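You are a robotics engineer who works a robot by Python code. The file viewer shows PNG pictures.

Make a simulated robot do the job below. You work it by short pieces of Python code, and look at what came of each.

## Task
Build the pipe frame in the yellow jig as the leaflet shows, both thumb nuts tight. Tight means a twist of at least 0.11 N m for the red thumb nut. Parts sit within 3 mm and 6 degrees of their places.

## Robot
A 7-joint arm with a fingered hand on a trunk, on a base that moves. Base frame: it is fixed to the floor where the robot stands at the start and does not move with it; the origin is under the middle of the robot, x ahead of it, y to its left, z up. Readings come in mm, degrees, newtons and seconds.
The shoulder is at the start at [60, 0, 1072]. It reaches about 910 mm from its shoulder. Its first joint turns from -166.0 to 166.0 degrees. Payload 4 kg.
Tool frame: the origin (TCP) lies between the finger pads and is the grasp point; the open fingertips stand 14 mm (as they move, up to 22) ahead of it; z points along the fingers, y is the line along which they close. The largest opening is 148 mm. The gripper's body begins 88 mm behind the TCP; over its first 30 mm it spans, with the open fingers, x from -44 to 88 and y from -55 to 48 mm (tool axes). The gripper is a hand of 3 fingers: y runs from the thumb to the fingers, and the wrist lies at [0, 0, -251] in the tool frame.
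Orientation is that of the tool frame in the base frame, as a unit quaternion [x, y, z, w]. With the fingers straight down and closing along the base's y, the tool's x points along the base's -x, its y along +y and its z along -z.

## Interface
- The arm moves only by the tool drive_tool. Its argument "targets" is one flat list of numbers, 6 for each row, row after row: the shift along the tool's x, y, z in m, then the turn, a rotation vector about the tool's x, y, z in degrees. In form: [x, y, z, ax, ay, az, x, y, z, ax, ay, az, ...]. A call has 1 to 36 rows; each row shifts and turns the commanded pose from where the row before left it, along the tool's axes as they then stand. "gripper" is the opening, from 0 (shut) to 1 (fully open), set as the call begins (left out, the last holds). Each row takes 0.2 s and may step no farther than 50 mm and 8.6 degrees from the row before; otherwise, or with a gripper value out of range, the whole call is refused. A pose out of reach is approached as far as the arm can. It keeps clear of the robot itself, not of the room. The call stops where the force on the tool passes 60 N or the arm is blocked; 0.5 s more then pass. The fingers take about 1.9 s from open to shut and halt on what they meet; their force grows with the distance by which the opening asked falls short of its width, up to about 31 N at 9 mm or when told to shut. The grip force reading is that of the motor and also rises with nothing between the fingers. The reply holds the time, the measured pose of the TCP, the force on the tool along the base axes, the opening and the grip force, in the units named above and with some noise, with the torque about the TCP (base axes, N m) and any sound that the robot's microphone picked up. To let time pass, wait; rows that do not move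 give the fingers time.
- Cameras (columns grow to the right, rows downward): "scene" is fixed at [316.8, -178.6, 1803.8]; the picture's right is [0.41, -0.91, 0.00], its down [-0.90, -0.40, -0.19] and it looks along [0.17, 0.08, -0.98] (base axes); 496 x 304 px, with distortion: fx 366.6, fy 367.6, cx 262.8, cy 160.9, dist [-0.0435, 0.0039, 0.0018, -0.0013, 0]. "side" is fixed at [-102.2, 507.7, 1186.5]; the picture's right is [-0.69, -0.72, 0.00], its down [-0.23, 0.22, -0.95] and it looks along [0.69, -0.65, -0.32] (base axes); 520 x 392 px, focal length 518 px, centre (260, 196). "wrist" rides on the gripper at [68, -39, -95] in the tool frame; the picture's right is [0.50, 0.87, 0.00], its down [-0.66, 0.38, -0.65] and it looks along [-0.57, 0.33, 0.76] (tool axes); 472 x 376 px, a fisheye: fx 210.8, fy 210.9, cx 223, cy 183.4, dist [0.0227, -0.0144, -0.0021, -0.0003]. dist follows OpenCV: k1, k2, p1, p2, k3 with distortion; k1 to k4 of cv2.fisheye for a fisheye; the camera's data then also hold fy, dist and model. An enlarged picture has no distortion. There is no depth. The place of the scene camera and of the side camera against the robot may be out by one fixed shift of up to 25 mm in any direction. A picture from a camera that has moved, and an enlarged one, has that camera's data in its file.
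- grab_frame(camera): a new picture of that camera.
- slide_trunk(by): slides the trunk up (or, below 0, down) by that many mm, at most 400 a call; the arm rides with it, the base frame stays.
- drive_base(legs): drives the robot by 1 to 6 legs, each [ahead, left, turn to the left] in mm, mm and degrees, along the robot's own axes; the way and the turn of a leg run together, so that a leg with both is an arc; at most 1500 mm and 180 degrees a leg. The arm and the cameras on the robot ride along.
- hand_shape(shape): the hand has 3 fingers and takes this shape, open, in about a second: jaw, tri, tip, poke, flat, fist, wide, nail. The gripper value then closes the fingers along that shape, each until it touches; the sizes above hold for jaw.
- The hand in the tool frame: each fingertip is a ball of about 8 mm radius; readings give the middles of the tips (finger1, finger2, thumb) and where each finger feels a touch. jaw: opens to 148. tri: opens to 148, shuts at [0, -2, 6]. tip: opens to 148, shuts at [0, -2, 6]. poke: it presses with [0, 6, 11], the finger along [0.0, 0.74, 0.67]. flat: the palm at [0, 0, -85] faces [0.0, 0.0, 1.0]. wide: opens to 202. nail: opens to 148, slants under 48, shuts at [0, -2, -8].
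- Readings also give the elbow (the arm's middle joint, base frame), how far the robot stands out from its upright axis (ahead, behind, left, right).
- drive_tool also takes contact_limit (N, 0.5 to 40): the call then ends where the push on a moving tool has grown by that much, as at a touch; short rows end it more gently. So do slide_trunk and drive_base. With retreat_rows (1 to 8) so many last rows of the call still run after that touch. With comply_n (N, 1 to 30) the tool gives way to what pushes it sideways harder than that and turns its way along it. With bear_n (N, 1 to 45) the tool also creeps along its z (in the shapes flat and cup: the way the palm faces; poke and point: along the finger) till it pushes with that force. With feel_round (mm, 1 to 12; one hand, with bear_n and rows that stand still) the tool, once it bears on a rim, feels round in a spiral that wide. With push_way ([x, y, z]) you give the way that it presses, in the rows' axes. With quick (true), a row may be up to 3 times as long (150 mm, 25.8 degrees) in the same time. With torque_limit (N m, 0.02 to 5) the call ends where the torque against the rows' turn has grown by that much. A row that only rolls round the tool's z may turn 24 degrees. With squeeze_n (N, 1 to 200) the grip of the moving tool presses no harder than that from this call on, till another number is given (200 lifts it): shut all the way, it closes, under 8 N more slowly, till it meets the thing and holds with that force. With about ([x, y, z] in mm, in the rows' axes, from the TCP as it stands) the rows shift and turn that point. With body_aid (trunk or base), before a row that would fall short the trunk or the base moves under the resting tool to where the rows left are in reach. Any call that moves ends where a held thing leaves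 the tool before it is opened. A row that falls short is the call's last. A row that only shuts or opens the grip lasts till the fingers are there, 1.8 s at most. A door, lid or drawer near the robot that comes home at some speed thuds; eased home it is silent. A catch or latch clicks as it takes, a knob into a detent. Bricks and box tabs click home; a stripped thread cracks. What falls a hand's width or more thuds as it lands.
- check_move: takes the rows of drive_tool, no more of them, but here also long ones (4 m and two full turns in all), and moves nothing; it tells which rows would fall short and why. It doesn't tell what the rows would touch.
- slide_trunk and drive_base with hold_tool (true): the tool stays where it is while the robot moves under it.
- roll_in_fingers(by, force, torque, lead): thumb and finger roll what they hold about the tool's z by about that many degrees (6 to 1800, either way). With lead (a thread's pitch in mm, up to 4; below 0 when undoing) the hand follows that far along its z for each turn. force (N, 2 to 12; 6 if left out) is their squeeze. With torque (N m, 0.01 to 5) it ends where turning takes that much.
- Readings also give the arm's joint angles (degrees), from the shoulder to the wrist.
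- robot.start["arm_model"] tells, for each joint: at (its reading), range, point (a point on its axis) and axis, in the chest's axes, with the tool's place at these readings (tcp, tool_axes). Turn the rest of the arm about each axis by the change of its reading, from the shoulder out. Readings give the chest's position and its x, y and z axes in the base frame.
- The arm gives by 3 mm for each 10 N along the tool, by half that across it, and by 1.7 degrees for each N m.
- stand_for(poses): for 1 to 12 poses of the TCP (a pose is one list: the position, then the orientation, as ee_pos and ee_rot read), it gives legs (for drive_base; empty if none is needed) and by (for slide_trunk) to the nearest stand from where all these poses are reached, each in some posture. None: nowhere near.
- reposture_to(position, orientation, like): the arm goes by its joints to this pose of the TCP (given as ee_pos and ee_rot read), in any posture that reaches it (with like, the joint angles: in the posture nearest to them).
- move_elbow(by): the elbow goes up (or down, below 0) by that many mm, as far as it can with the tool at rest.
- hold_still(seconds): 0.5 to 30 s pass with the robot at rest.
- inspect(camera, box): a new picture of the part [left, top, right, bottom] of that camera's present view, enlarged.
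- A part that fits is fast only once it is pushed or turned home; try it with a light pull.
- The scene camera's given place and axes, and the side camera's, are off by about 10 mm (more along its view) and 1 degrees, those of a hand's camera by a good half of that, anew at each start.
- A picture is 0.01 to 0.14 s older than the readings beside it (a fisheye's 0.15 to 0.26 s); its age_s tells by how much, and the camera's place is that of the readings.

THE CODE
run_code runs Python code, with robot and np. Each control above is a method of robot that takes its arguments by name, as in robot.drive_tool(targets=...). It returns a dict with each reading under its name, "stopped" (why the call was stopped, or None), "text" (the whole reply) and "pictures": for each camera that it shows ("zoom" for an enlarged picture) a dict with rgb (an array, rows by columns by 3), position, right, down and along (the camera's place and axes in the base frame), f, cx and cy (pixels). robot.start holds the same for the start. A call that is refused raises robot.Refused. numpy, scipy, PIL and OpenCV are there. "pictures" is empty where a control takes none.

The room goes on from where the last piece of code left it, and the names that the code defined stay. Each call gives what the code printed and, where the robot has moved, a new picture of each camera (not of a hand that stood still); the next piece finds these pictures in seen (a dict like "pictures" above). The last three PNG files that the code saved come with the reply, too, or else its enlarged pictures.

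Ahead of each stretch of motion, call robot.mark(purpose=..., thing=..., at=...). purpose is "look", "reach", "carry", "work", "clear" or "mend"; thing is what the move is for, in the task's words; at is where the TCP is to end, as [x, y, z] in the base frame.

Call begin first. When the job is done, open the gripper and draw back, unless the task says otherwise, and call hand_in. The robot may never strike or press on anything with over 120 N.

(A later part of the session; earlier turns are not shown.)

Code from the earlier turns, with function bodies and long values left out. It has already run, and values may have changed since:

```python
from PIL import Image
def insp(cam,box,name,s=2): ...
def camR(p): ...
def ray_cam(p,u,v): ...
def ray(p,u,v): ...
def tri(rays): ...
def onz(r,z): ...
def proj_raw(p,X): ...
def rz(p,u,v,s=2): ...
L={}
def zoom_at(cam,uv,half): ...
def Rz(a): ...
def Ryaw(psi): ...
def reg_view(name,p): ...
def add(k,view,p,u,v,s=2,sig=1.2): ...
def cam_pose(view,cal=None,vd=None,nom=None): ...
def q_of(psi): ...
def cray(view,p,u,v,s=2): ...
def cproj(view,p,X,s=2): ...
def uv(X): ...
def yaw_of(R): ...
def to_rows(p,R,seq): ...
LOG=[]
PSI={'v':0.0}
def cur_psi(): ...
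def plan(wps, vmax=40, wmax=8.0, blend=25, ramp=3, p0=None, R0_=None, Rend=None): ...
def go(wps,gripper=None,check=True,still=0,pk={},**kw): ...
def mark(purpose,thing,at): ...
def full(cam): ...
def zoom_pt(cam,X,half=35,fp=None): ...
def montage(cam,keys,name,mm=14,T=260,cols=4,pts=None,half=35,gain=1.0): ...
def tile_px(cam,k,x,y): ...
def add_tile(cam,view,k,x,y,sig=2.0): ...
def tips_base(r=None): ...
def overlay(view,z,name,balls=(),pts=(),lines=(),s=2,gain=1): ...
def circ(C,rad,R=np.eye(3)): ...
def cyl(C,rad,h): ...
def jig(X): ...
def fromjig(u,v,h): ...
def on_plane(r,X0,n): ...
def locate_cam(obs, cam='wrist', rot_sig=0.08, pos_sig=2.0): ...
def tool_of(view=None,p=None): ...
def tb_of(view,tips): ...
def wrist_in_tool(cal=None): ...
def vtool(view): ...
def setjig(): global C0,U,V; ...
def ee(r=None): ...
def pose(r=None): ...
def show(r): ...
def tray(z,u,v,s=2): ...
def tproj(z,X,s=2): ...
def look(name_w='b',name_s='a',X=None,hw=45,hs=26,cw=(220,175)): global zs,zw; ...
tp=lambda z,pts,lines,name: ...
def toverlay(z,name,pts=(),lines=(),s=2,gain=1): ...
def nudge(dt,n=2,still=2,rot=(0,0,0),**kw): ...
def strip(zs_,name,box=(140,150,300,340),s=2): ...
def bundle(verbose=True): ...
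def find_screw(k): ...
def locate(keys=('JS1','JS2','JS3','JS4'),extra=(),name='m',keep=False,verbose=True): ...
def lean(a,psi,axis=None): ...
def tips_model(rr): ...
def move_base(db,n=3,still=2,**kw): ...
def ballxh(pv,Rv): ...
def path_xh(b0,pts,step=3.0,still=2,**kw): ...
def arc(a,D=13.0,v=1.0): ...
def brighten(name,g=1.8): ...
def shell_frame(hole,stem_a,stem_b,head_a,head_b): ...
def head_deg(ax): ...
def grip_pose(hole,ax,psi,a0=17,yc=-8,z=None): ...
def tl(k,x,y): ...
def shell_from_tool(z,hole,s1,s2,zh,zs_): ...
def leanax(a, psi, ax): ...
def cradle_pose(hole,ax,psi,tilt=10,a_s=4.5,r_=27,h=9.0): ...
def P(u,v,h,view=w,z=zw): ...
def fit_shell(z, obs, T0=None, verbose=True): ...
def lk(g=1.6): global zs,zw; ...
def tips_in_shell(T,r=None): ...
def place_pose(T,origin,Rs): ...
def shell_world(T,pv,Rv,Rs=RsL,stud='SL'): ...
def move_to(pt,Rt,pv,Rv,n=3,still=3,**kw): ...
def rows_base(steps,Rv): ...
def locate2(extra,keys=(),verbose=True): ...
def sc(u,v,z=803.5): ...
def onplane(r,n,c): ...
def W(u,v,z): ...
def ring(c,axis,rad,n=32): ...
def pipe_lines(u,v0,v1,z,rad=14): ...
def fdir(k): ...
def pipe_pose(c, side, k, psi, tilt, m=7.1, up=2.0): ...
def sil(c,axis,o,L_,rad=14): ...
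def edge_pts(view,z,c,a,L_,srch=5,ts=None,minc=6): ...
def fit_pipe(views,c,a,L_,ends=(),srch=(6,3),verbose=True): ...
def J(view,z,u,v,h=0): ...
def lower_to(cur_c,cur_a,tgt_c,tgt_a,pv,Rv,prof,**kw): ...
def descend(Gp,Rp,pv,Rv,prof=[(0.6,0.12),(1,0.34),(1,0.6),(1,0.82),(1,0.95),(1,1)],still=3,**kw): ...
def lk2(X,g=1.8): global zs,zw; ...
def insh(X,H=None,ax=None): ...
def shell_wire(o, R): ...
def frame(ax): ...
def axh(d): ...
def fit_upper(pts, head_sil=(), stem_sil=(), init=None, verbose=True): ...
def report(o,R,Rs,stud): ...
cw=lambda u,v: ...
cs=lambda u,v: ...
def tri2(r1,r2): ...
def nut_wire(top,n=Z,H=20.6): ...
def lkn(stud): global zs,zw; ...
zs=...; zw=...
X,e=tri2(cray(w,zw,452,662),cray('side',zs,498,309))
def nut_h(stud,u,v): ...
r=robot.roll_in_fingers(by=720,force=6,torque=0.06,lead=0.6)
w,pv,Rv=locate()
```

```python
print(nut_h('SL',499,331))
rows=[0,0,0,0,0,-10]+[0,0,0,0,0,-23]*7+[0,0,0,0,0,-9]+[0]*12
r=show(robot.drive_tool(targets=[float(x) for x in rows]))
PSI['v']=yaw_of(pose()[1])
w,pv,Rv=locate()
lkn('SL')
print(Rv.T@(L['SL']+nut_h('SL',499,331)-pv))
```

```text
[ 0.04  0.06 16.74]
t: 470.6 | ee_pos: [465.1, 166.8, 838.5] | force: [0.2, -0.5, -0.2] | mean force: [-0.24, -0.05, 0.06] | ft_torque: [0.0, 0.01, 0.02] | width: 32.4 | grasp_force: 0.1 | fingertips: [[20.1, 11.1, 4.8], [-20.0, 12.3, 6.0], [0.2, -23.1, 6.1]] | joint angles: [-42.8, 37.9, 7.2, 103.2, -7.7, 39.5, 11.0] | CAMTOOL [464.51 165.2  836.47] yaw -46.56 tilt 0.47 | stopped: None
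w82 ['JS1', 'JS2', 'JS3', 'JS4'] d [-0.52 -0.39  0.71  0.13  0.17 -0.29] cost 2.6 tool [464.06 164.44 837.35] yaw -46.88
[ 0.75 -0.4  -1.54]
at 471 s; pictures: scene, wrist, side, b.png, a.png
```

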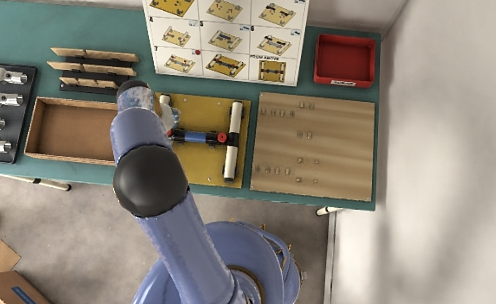

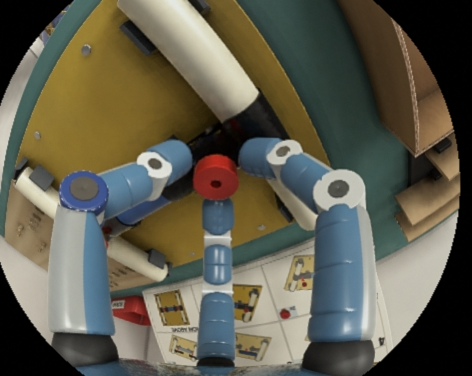

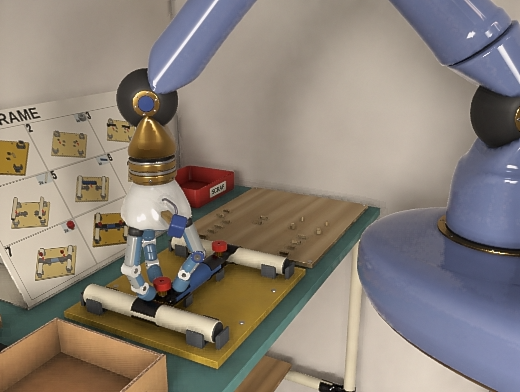

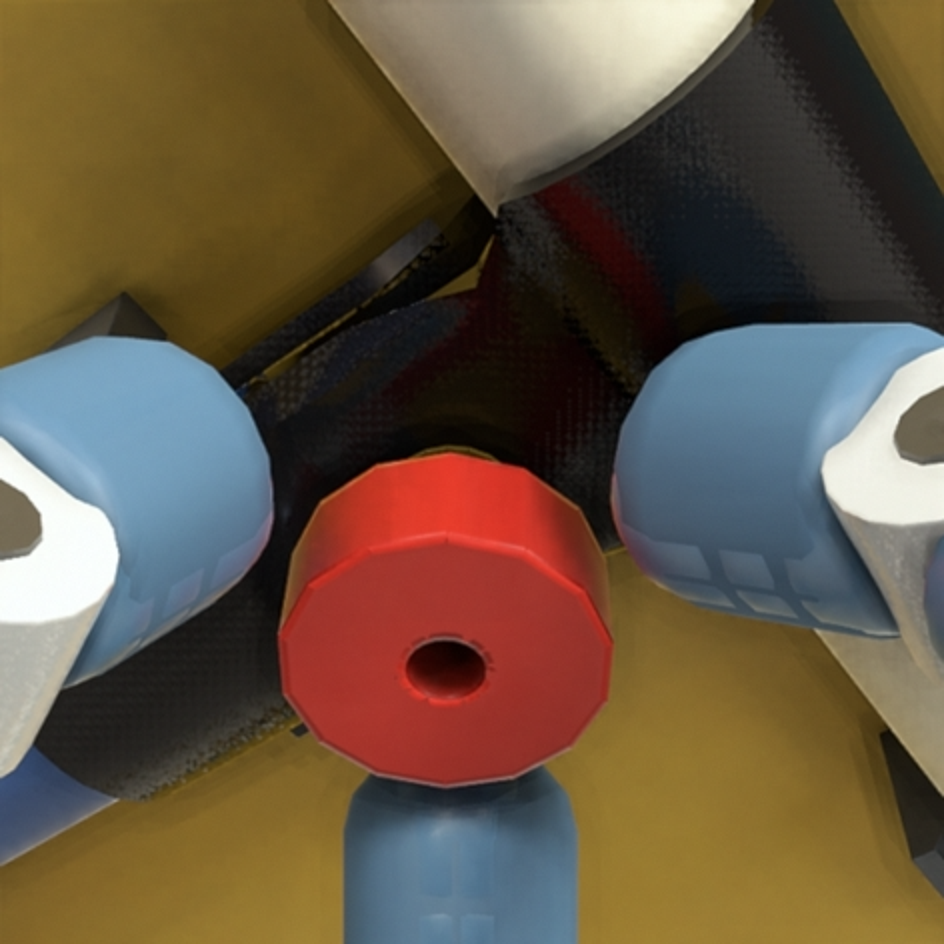

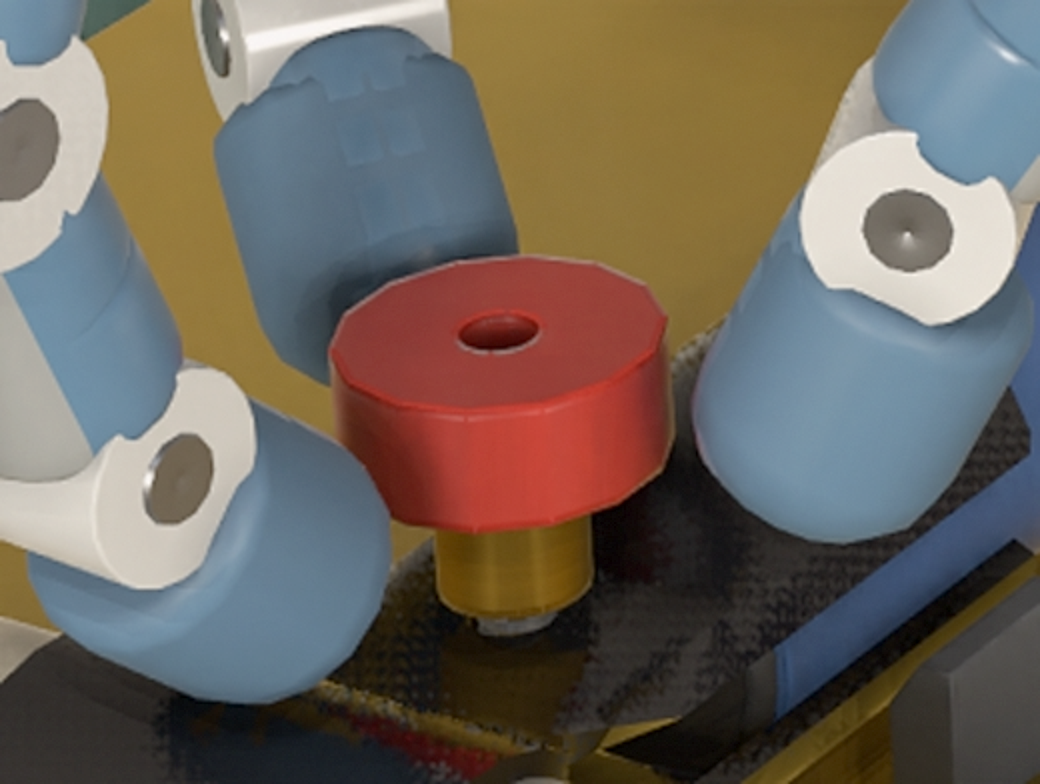

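```python
r=robot.drive_tool(targets=[0.0003,-0.0002,-0.002,0,0,0]+[0.0]*6); print(r['ee_pos'])
r=robot.roll_in_fingers(by=1800,force=7,torque=0.17,lead=0.35)
show(r)
PSI['v']=yaw_of(pose()[1])
w,pv,Rv=locate()
lkn('SL')
```

```text
[464.2, 166.3, 841.7]
t: 532.3 | ee_pos: [464.8, 166.2, 837.9] | force: [-1.0, 0.8, -0.7] | mean force: [-0.18, -0.2, 0.18] | ft_torque: [0.02, -0.02, -0.02] | width: 30.8 | grasp_force: 0.0 | fingertips: [[20.6, 12.2, 6.7], [-20.2, 10.9, 6.6], [0.2, -23.1, 6.1]] | joint angles: [-74.5, 43.4, -35.4, 103.4, 34.9, 44.9, 168.4] | fingers rolled: 1090.0 | strokes: 7 | CAMTOOL [463.42 165.9  836.25] yaw 122.46 tilt 0.56 | stopped: None
w83 ['JS1', 'JS4'] d [ 0.07 -1.05  0.26 -0.01 -0.01 -0.1 ] cost 0.7 tool [463.5  164.83 836.49] yaw 122.39
at 532 s; pictures: scene, wrist, side, b.png, a.png
```

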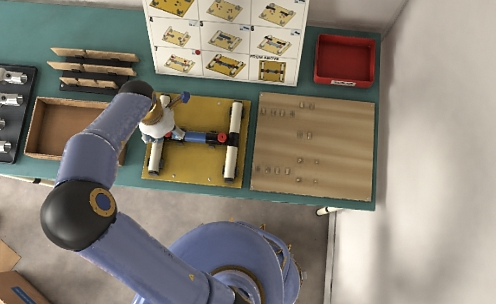

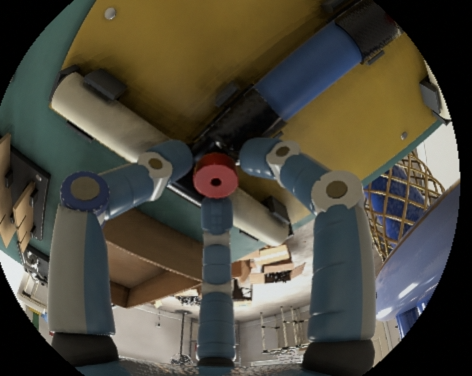

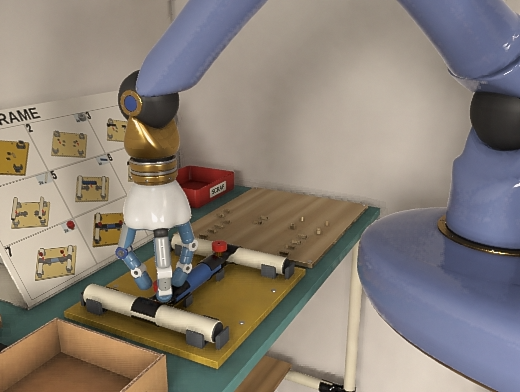

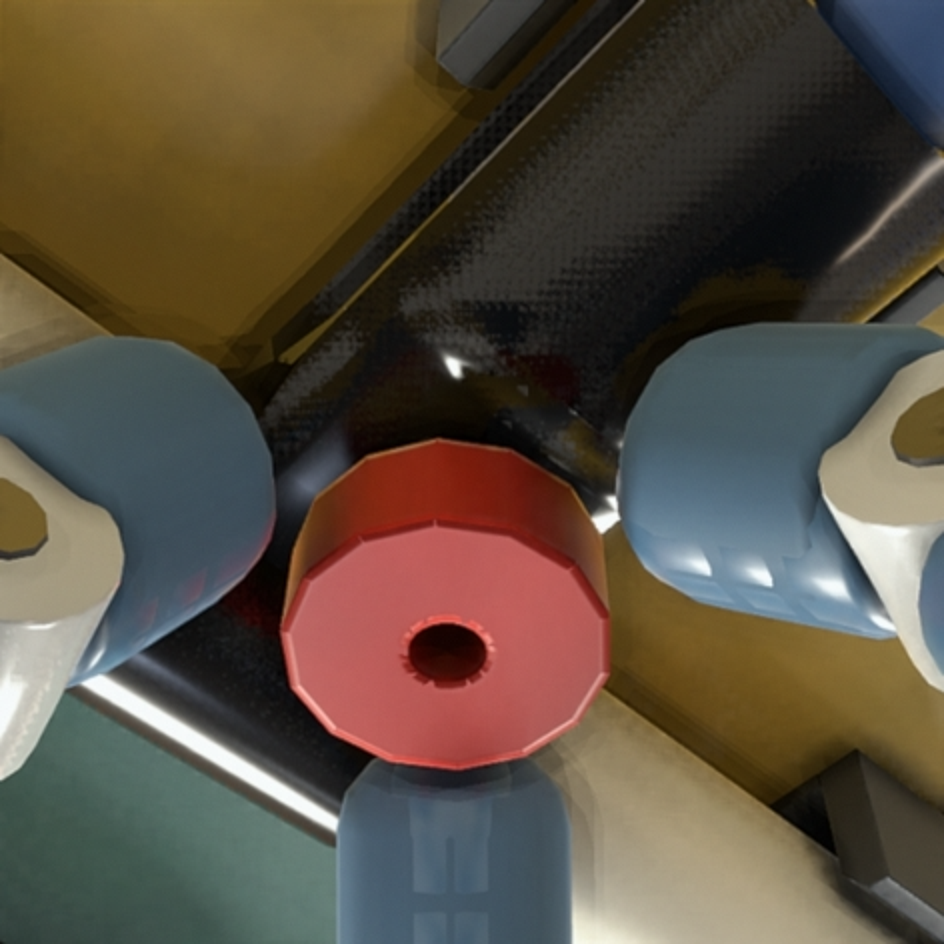

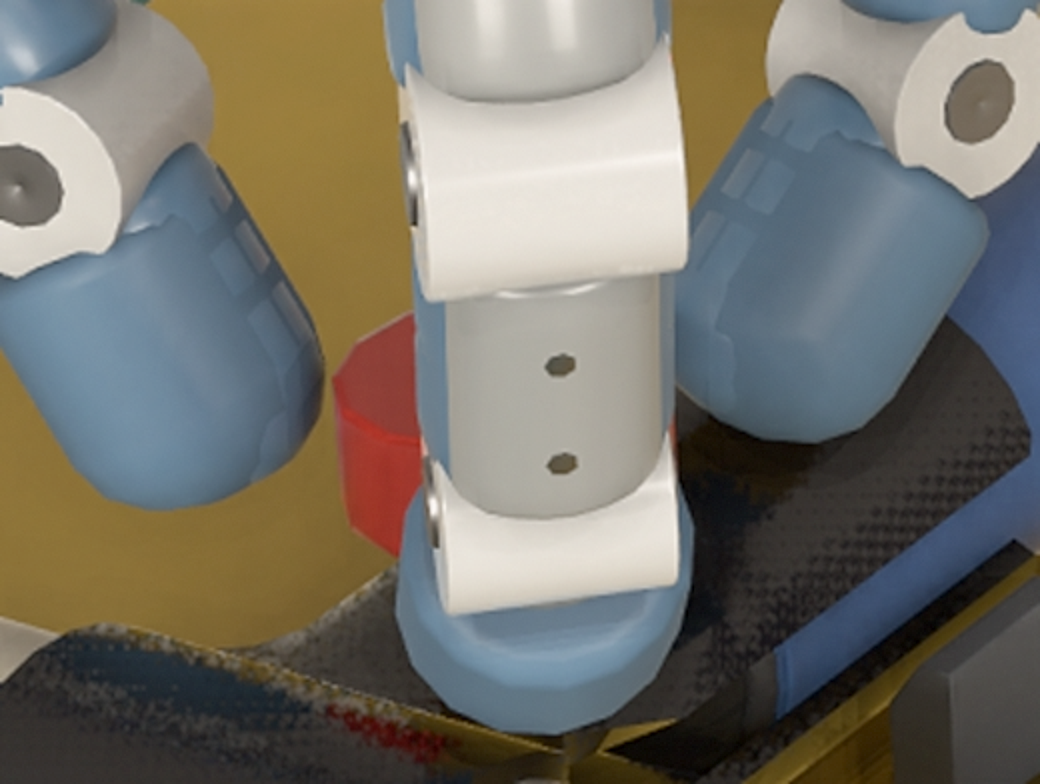

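```python
rows=[0,0,-0.0018,0,0,0]+[0,0,0,0,0,-11]+[0,0,0,0,0,-23]*8+[0,0,0,0,0,-10]+[0]*12
r=show(robot.drive_tool(targets=[float(x) for x in rows]))
PSI['v']=yaw_of(pose()[1])
w,pv,Rv=locate()
lkn('SL')
```

```text
t: 535.0 | ee_pos: [465.7, 165.1, 841.0] | force: [0.7, 0.1, -0.4] | mean force: [0.66, -0.09, -0.08] | ft_torque: [-0.01, 0.04, 0.01] | width: 31.1 | grasp_force: 0.0 | fingertips: [[20.6, 12.2, 6.7], [-20.2, 10.9, 6.6], [0.2, -23.1, 6.1]] | joint angles: [-39.6, 38.1, 10.9, 103.1, -10.4, 40.2, -1.4] | CAMTOOL [464.87 165.22 838.97] yaw -32.30 tilt 0.49 | stopped: None
w84 ['JS1', 'JS2', 'JS3', 'JS4'] d [-0.98 -0.28 -0.22 -0.03  0.53 -0.38] cost 5.1 tool [463.75 163.89 838.73] yaw -32.93
at 535 s; pictures: scene, wrist, side, b.png, a.png
```

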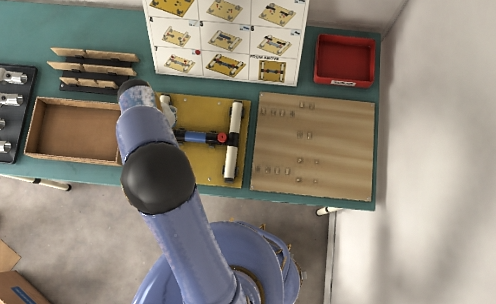

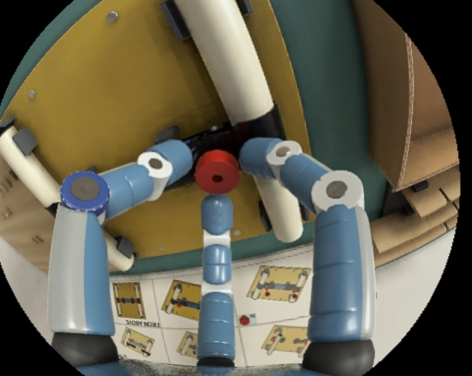

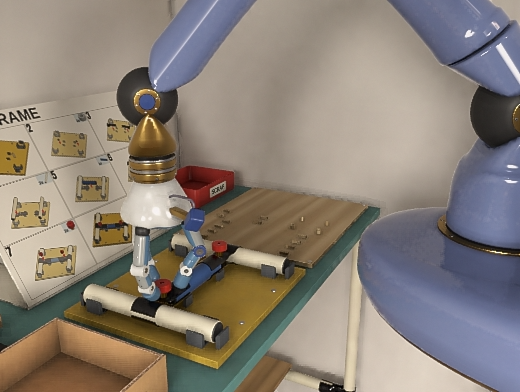

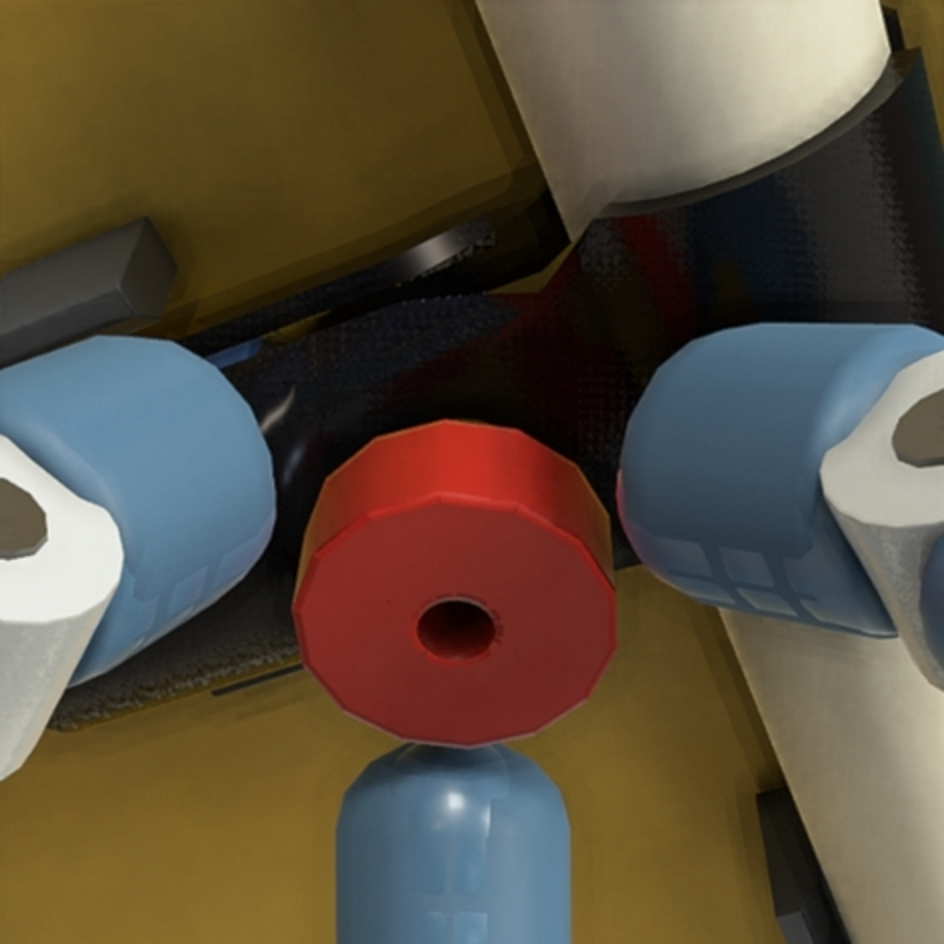

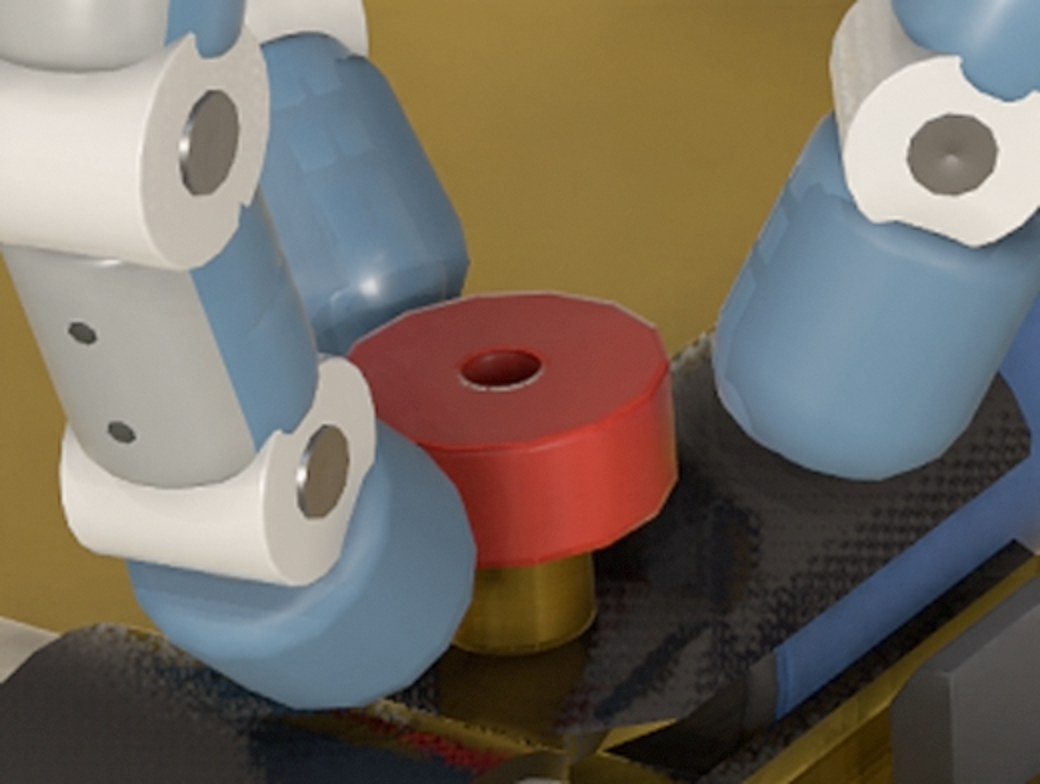

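```python
h=nut_h('SL',501,368); print(h, Rv.T@(L['SL']+h-pv))
r=show(robot.drive_tool(targets=[0,0,0.0005,0,0,0]+[0.0]*6*3,gripper=0.0,squeeze_n=12))
rows=[0,0,0.00001,0,0,5.0]*36
r=show(robot.drive_tool(targets=[float(x) for x in rows],torque_limit=0.14))
PSI['v']=yaw_of(pose()[1])
lkn('SL')
```

```text
[ 0.06  0.1  13.66] [0.88 0.5  2.92]
t: 536.4 | ee_pos: [465.8, 166.1, 839.9] | force: [-1.0, -0.9, 0.4] | mean force: [-0.11, 0.2, 0.12] | ft_torque: [0.02, 0.01, 0.03] | width: 21.3 | grasp_force: 8.2 | fingertips: [[15.6, 9.2, 6.0], [-15.4, 9.5, 5.2], [-1.0, -17.9, 6.9]] | touch: [[10.9, 6.5, 6.6], [-11.9, 5.1, 5.2], [0.9, -11.7, 4.7]] | joint angles: [-39.7, 38.2, 10.9, 103.1, -10.3, 40.2, -1.3] | CAMTOOL [464.18 164.66 836.81] yaw -32.50 tilt 0.52 | stopped: None
t: 543.2 | ee_pos: [464.6, 167.5, 838.9] | force: [-0.1, -1.2, -0.1] | ft_torque: [-0.01, 0.0, 0.15] | width: 21.3 | grasp_force: 12.3 | fingertips: [[14.1, 10.2, 5.0], [-15.5, 7.8, 5.1], [-0.8, -17.0, 4.9]] | touch: [[10.5, 7.0, 5.2], [-11.7, 5.7, 5.2], [0.8, -12.1, 5.1]] | joint angles: [-61.8, 39.3, -18.1, 102.9, 17.9, 41.3, 96.5] | stopped in row 25: the torque grew by the amount asked; the commanded pose is now the measured one | CAMTOOL [465.32 166.49 838.38] yaw -152.72 tilt 0.72 | stopped: stopped in row 25: the torque grew by the amount asked; the commanded pose is now the measured one
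at 543 s; pictures: scene, wrist, side, b.png, a.png
```

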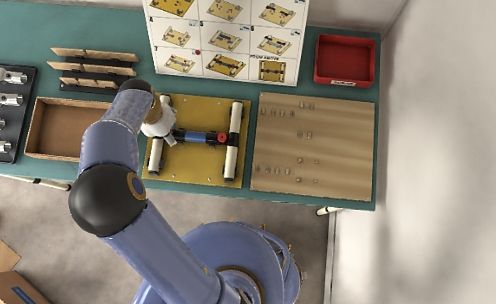

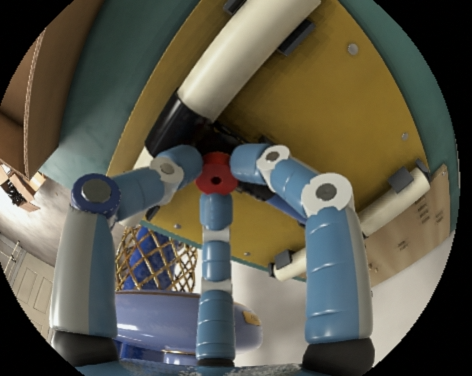

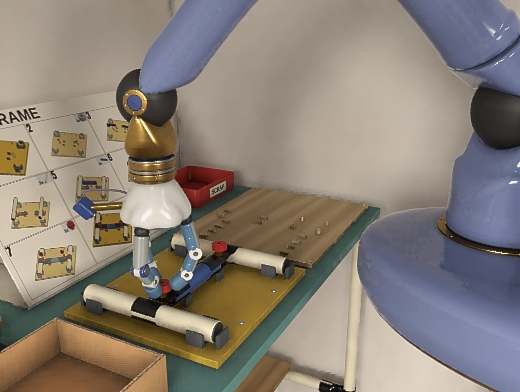

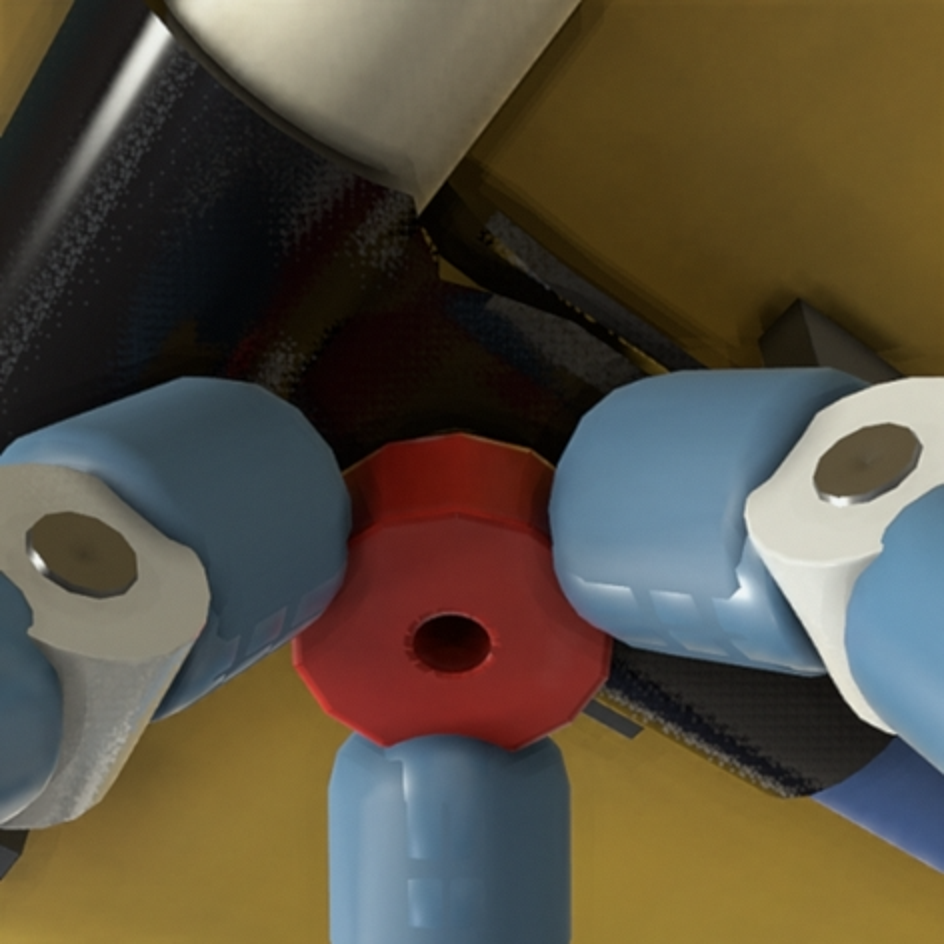

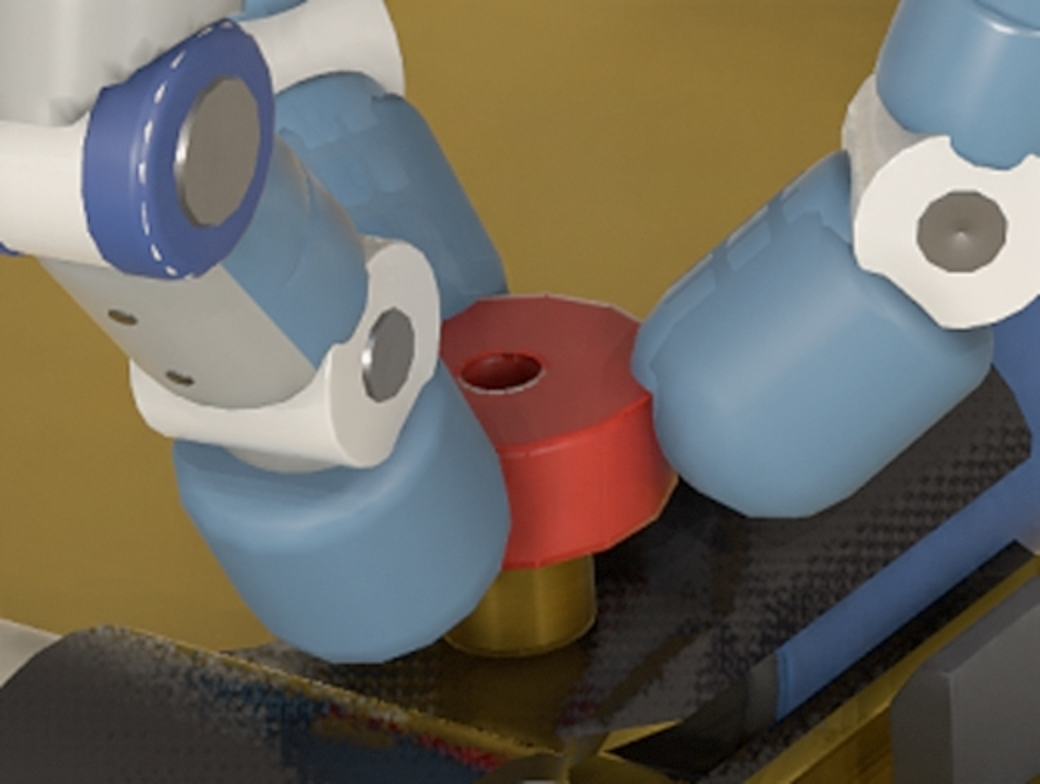

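```python
T=[]
for i in range(5):
    r=robot.hold_still(seconds=0.5); T.append(r['ft_torque'][2])
print(T,np.mean(T))
base=[r_['ft_torque'][2] for r_ in LOG[-60:] if r_.get('grasp_force',1)<0.2 and 'ft_torque' in r_]
print(len(base),np.mean(base),np.std(base))
print(nut_h('SL',501,371))
```

```text
[0.15, 0.13, 0.14, 0.11, 0.14] 0.134
29 0.0006896551724137923 0.026383254156398032
[ 0.07  0.11 13.41]
at 546 s; pictures: scene, wrist, side
```

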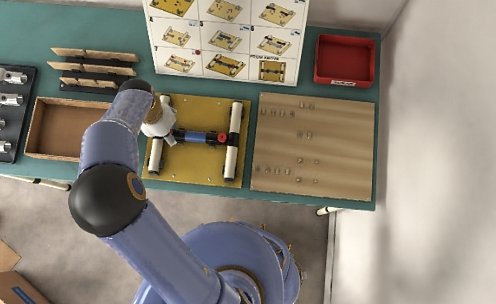

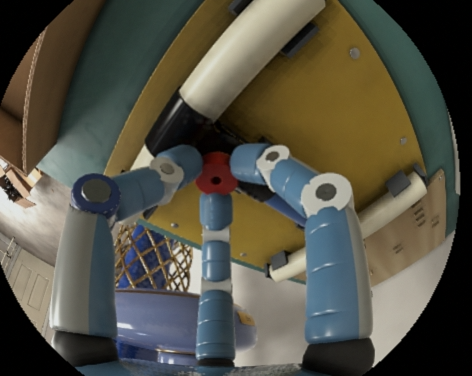

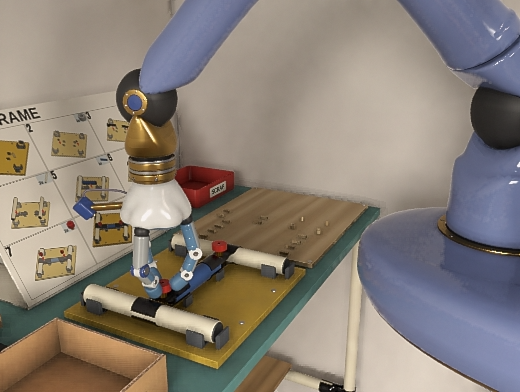

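```python
r=show(robot.drive_tool(targets=[0,0,0,0,0,2.0]*9,torque_limit=0.05))
T=[r['ft_torque'][2]]
for i in range(3):
    r=robot.hold_still(seconds=0.5); T.append(r['ft_torque'][2])
print(T,np.mean(T))
PSI['v']=yaw_of(pose()[1])
lkn('SL')
```

```text
t: 547.2 | ee_pos: [464.4, 167.3, 838.8] | force: [-1.4, -0.4, 0.8] | ft_torque: [0.02, -0.04, 0.14] | width: 21.2 | grasp_force: 11.3 | fingertips: [[15.7, 8.1, 6.7], [-14.4, 8.8, 4.7], [-0.8, -17.0, 4.9]] | touch: [[11.1, 6.0, 5.6], [-9.8, 5.9, 5.1], [0.1, -11.3, 4.9]] | joint angles: [-62.8, 39.4, -19.5, 103.0, 19.3, 41.4, 101.3] | stopped in row 4: the torque grew by the amount asked; the commanded pose is now the measured one | CAMTOOL [463.77 165.96 837.55] yaw -158.75 tilt 0.75 | stopped: stopped in row 4: the torque grew by the amount asked; the commanded pose is now the measured one
[0.14, 0.17, 0.21, 0.21] 0.1825
at 549 s; pictures: scene, wrist, side, b.png, a.png
```

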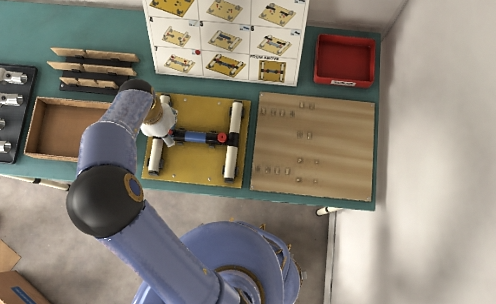

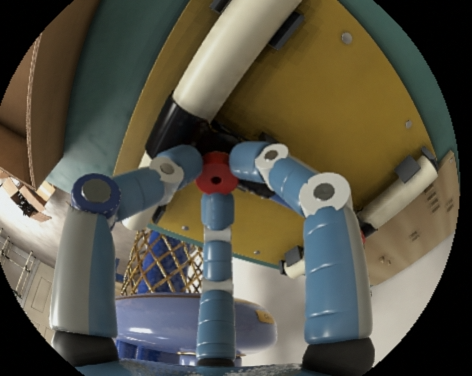

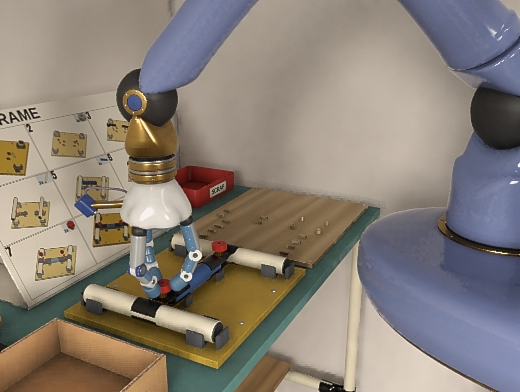

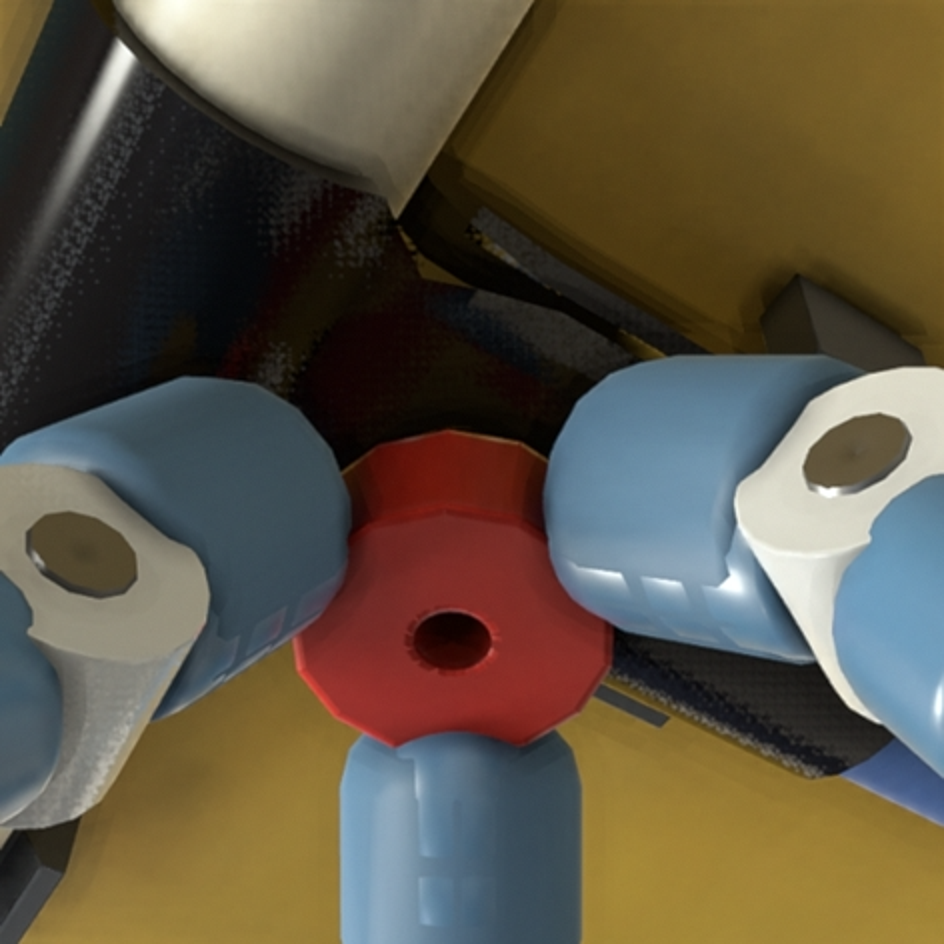

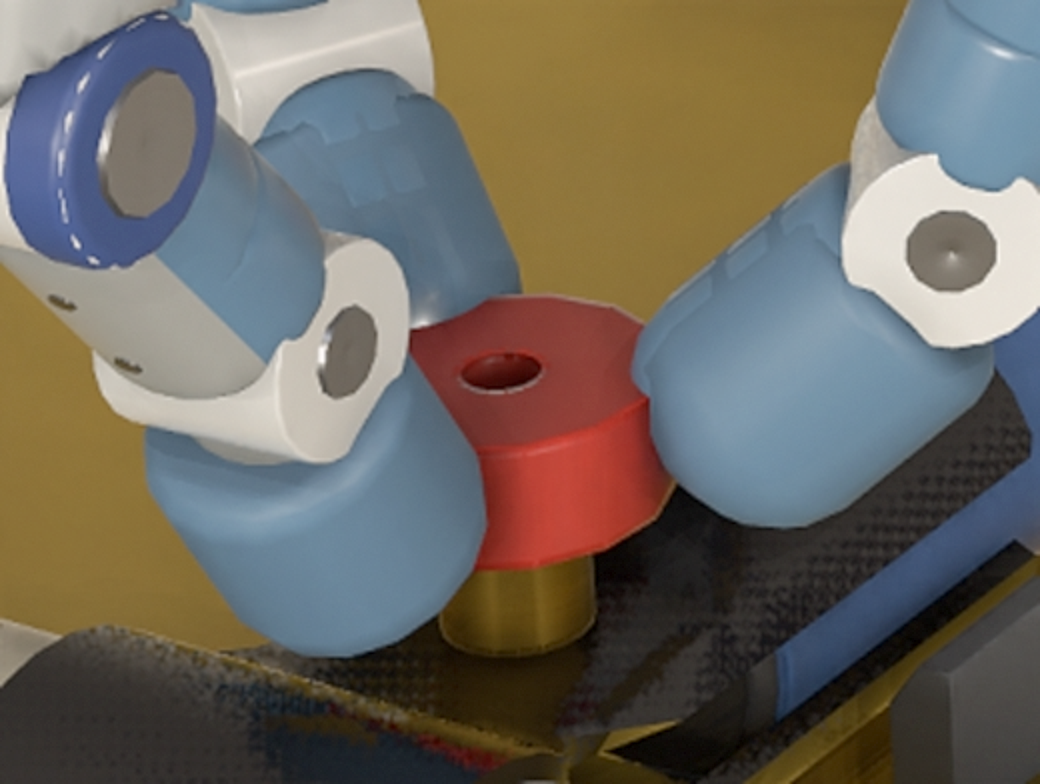

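```python
p0=pose()[0]
END=[425,120,975]
mark('clear','pipe frame',END)
r=robot.drive_tool(targets=[0.0]*6*2,gripper=42/148); print(r['width'],r['force'])
PSI['v']=yaw_of(pose()[1])
go([([p0[0],p0[1],885],PSI['v']+3),(END,-110)],gripper=70/148,still=2,pk=dict(blend=18,vmax=30))
zs2=insp('side',[70,220,310,380],'d')
zw=insp('wrist',[60,0,400,300],'b')
```

```text
41.2 [-0.7, -0.6, 0.6]
12 rows
t: 552.7 | ee_pos: [426.8, 119.8, 975.8] | force: [-0.1, -0.3, 0.0] | mean force: [-0.07, -0.1, 0.44] | ft_torque: [-0.02, 0.0, 0.0] | width: 70.0 | grasp_force: 0.0 | fingertips: [[37.3, 22.2, 6.6], [-36.6, 21.5, 5.8], [0.1, -43.0, 5.7]] | joint angles: [-59.6, 15.4, -13.8, 111.4, 4.7, 53.5, 63.6] | CAMTOOL [426.44 118.45 974.36] yaw -110.16 tilt 0.22 | stopped: None
at 553 s; pictures: scene, wrist, side, d.png, b.png
```

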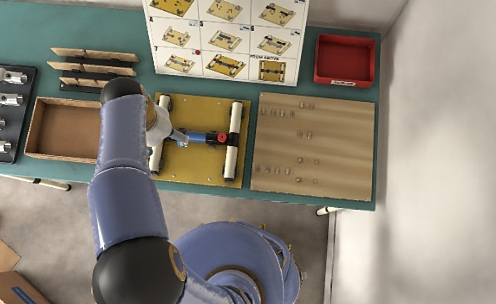

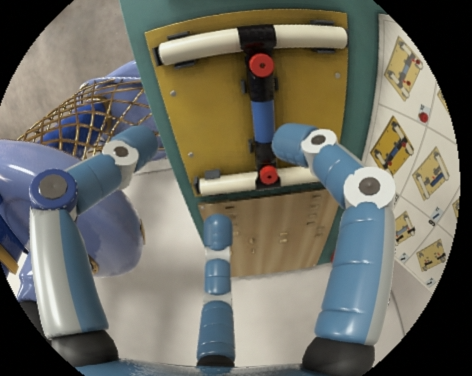

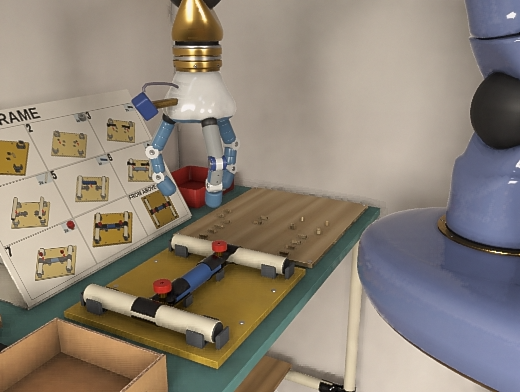

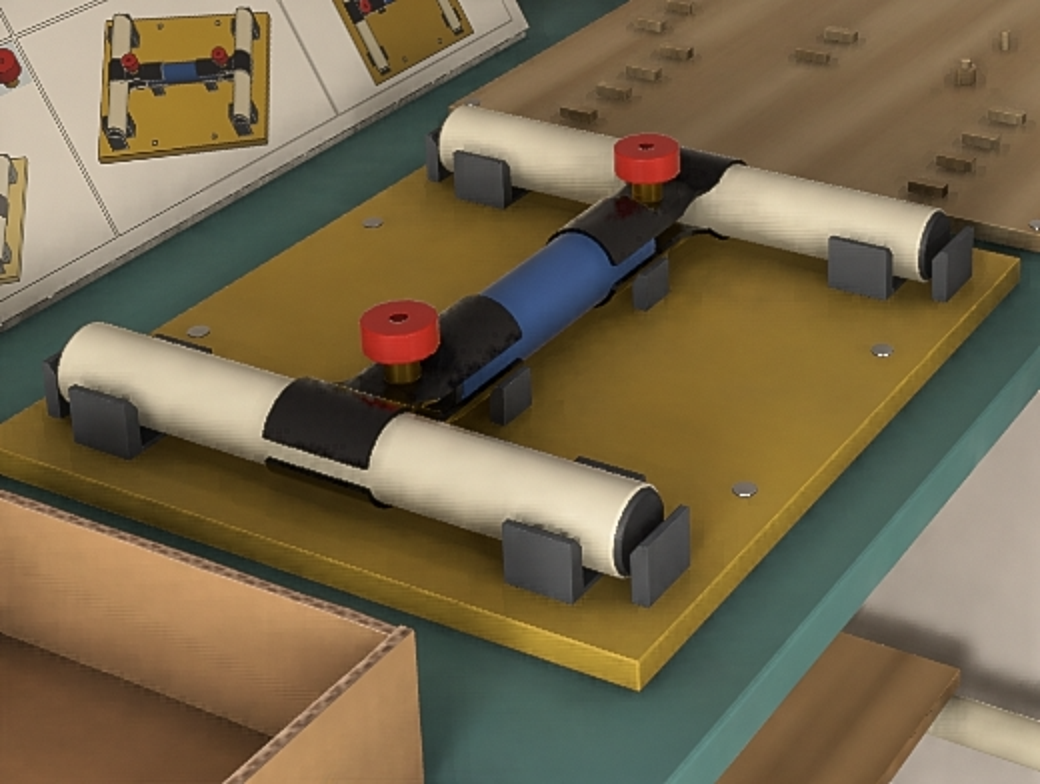

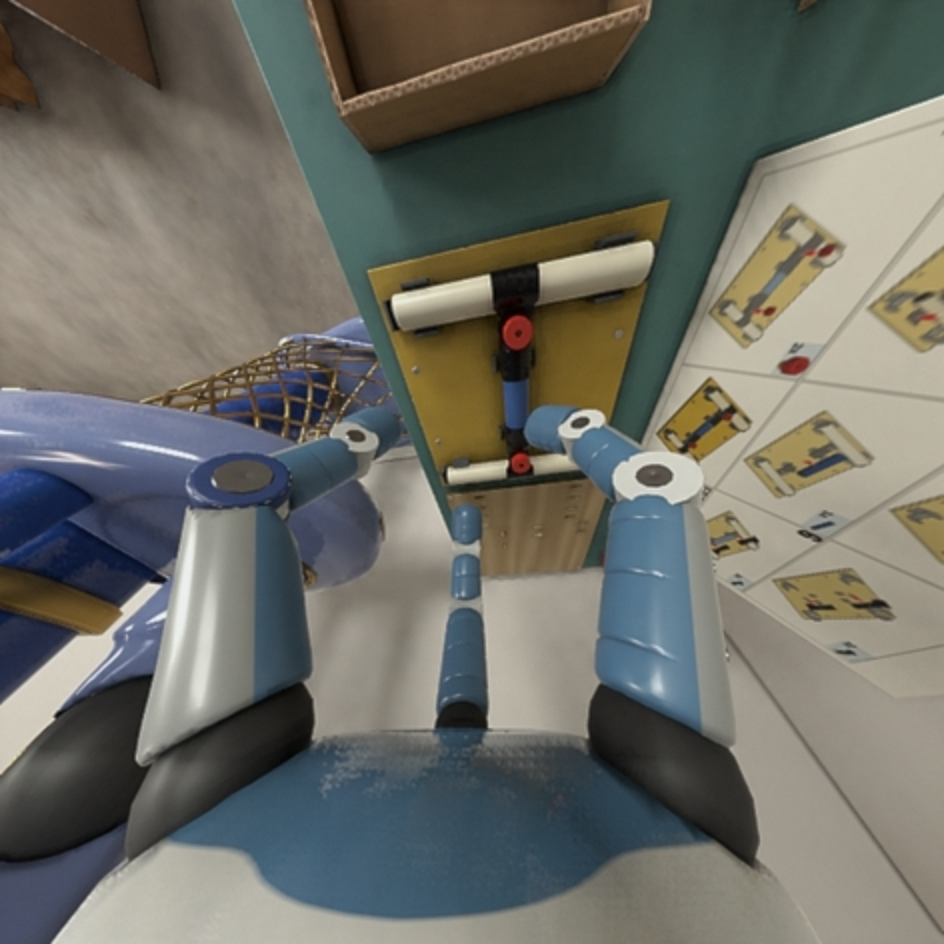

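```python
ims=[]
for k in ('SL','SR'):
    lkn(k); ims.append(Image.open('a.png').copy())
M=Image.new('RGB',(1040,392))
for i,im in enumerate(ims): M.paste(im.resize((520,392)),(520*i,0))
M.save('a.png')
zw=insp('wrist',[150,5,360,205],'b')
zc=insp('scene',[140,0,320,95],'c')
```

```text
at 553 s; pictures: a.png, b.png, c.png
```

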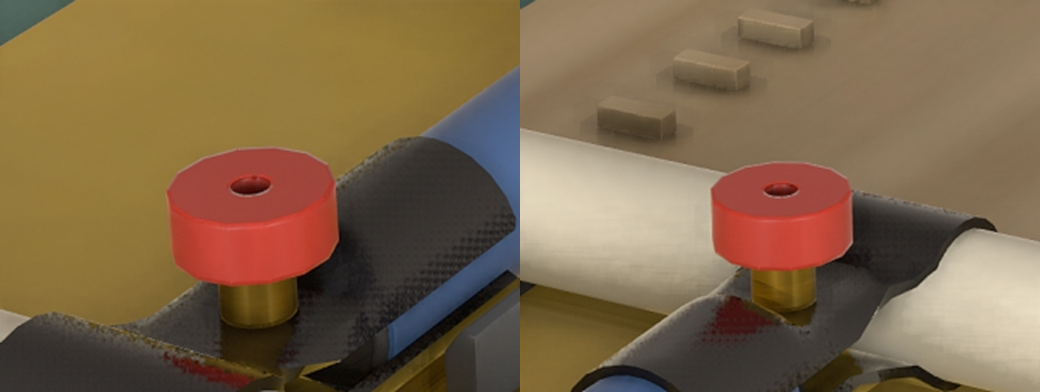

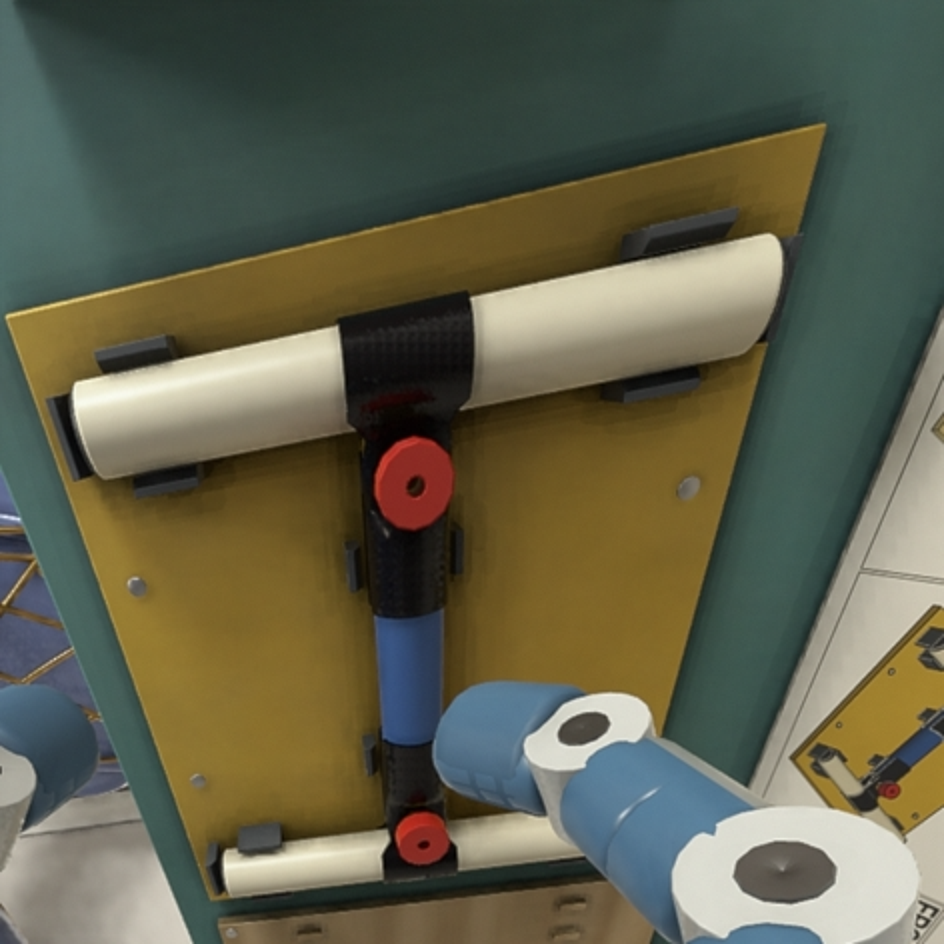

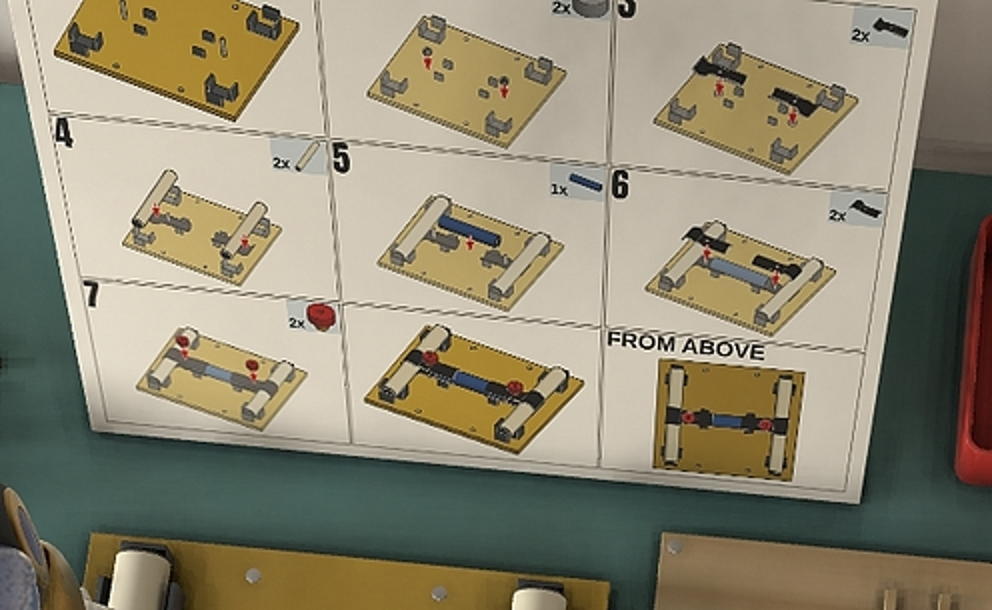

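Request:
hand_in()

```text
Handed in.
```

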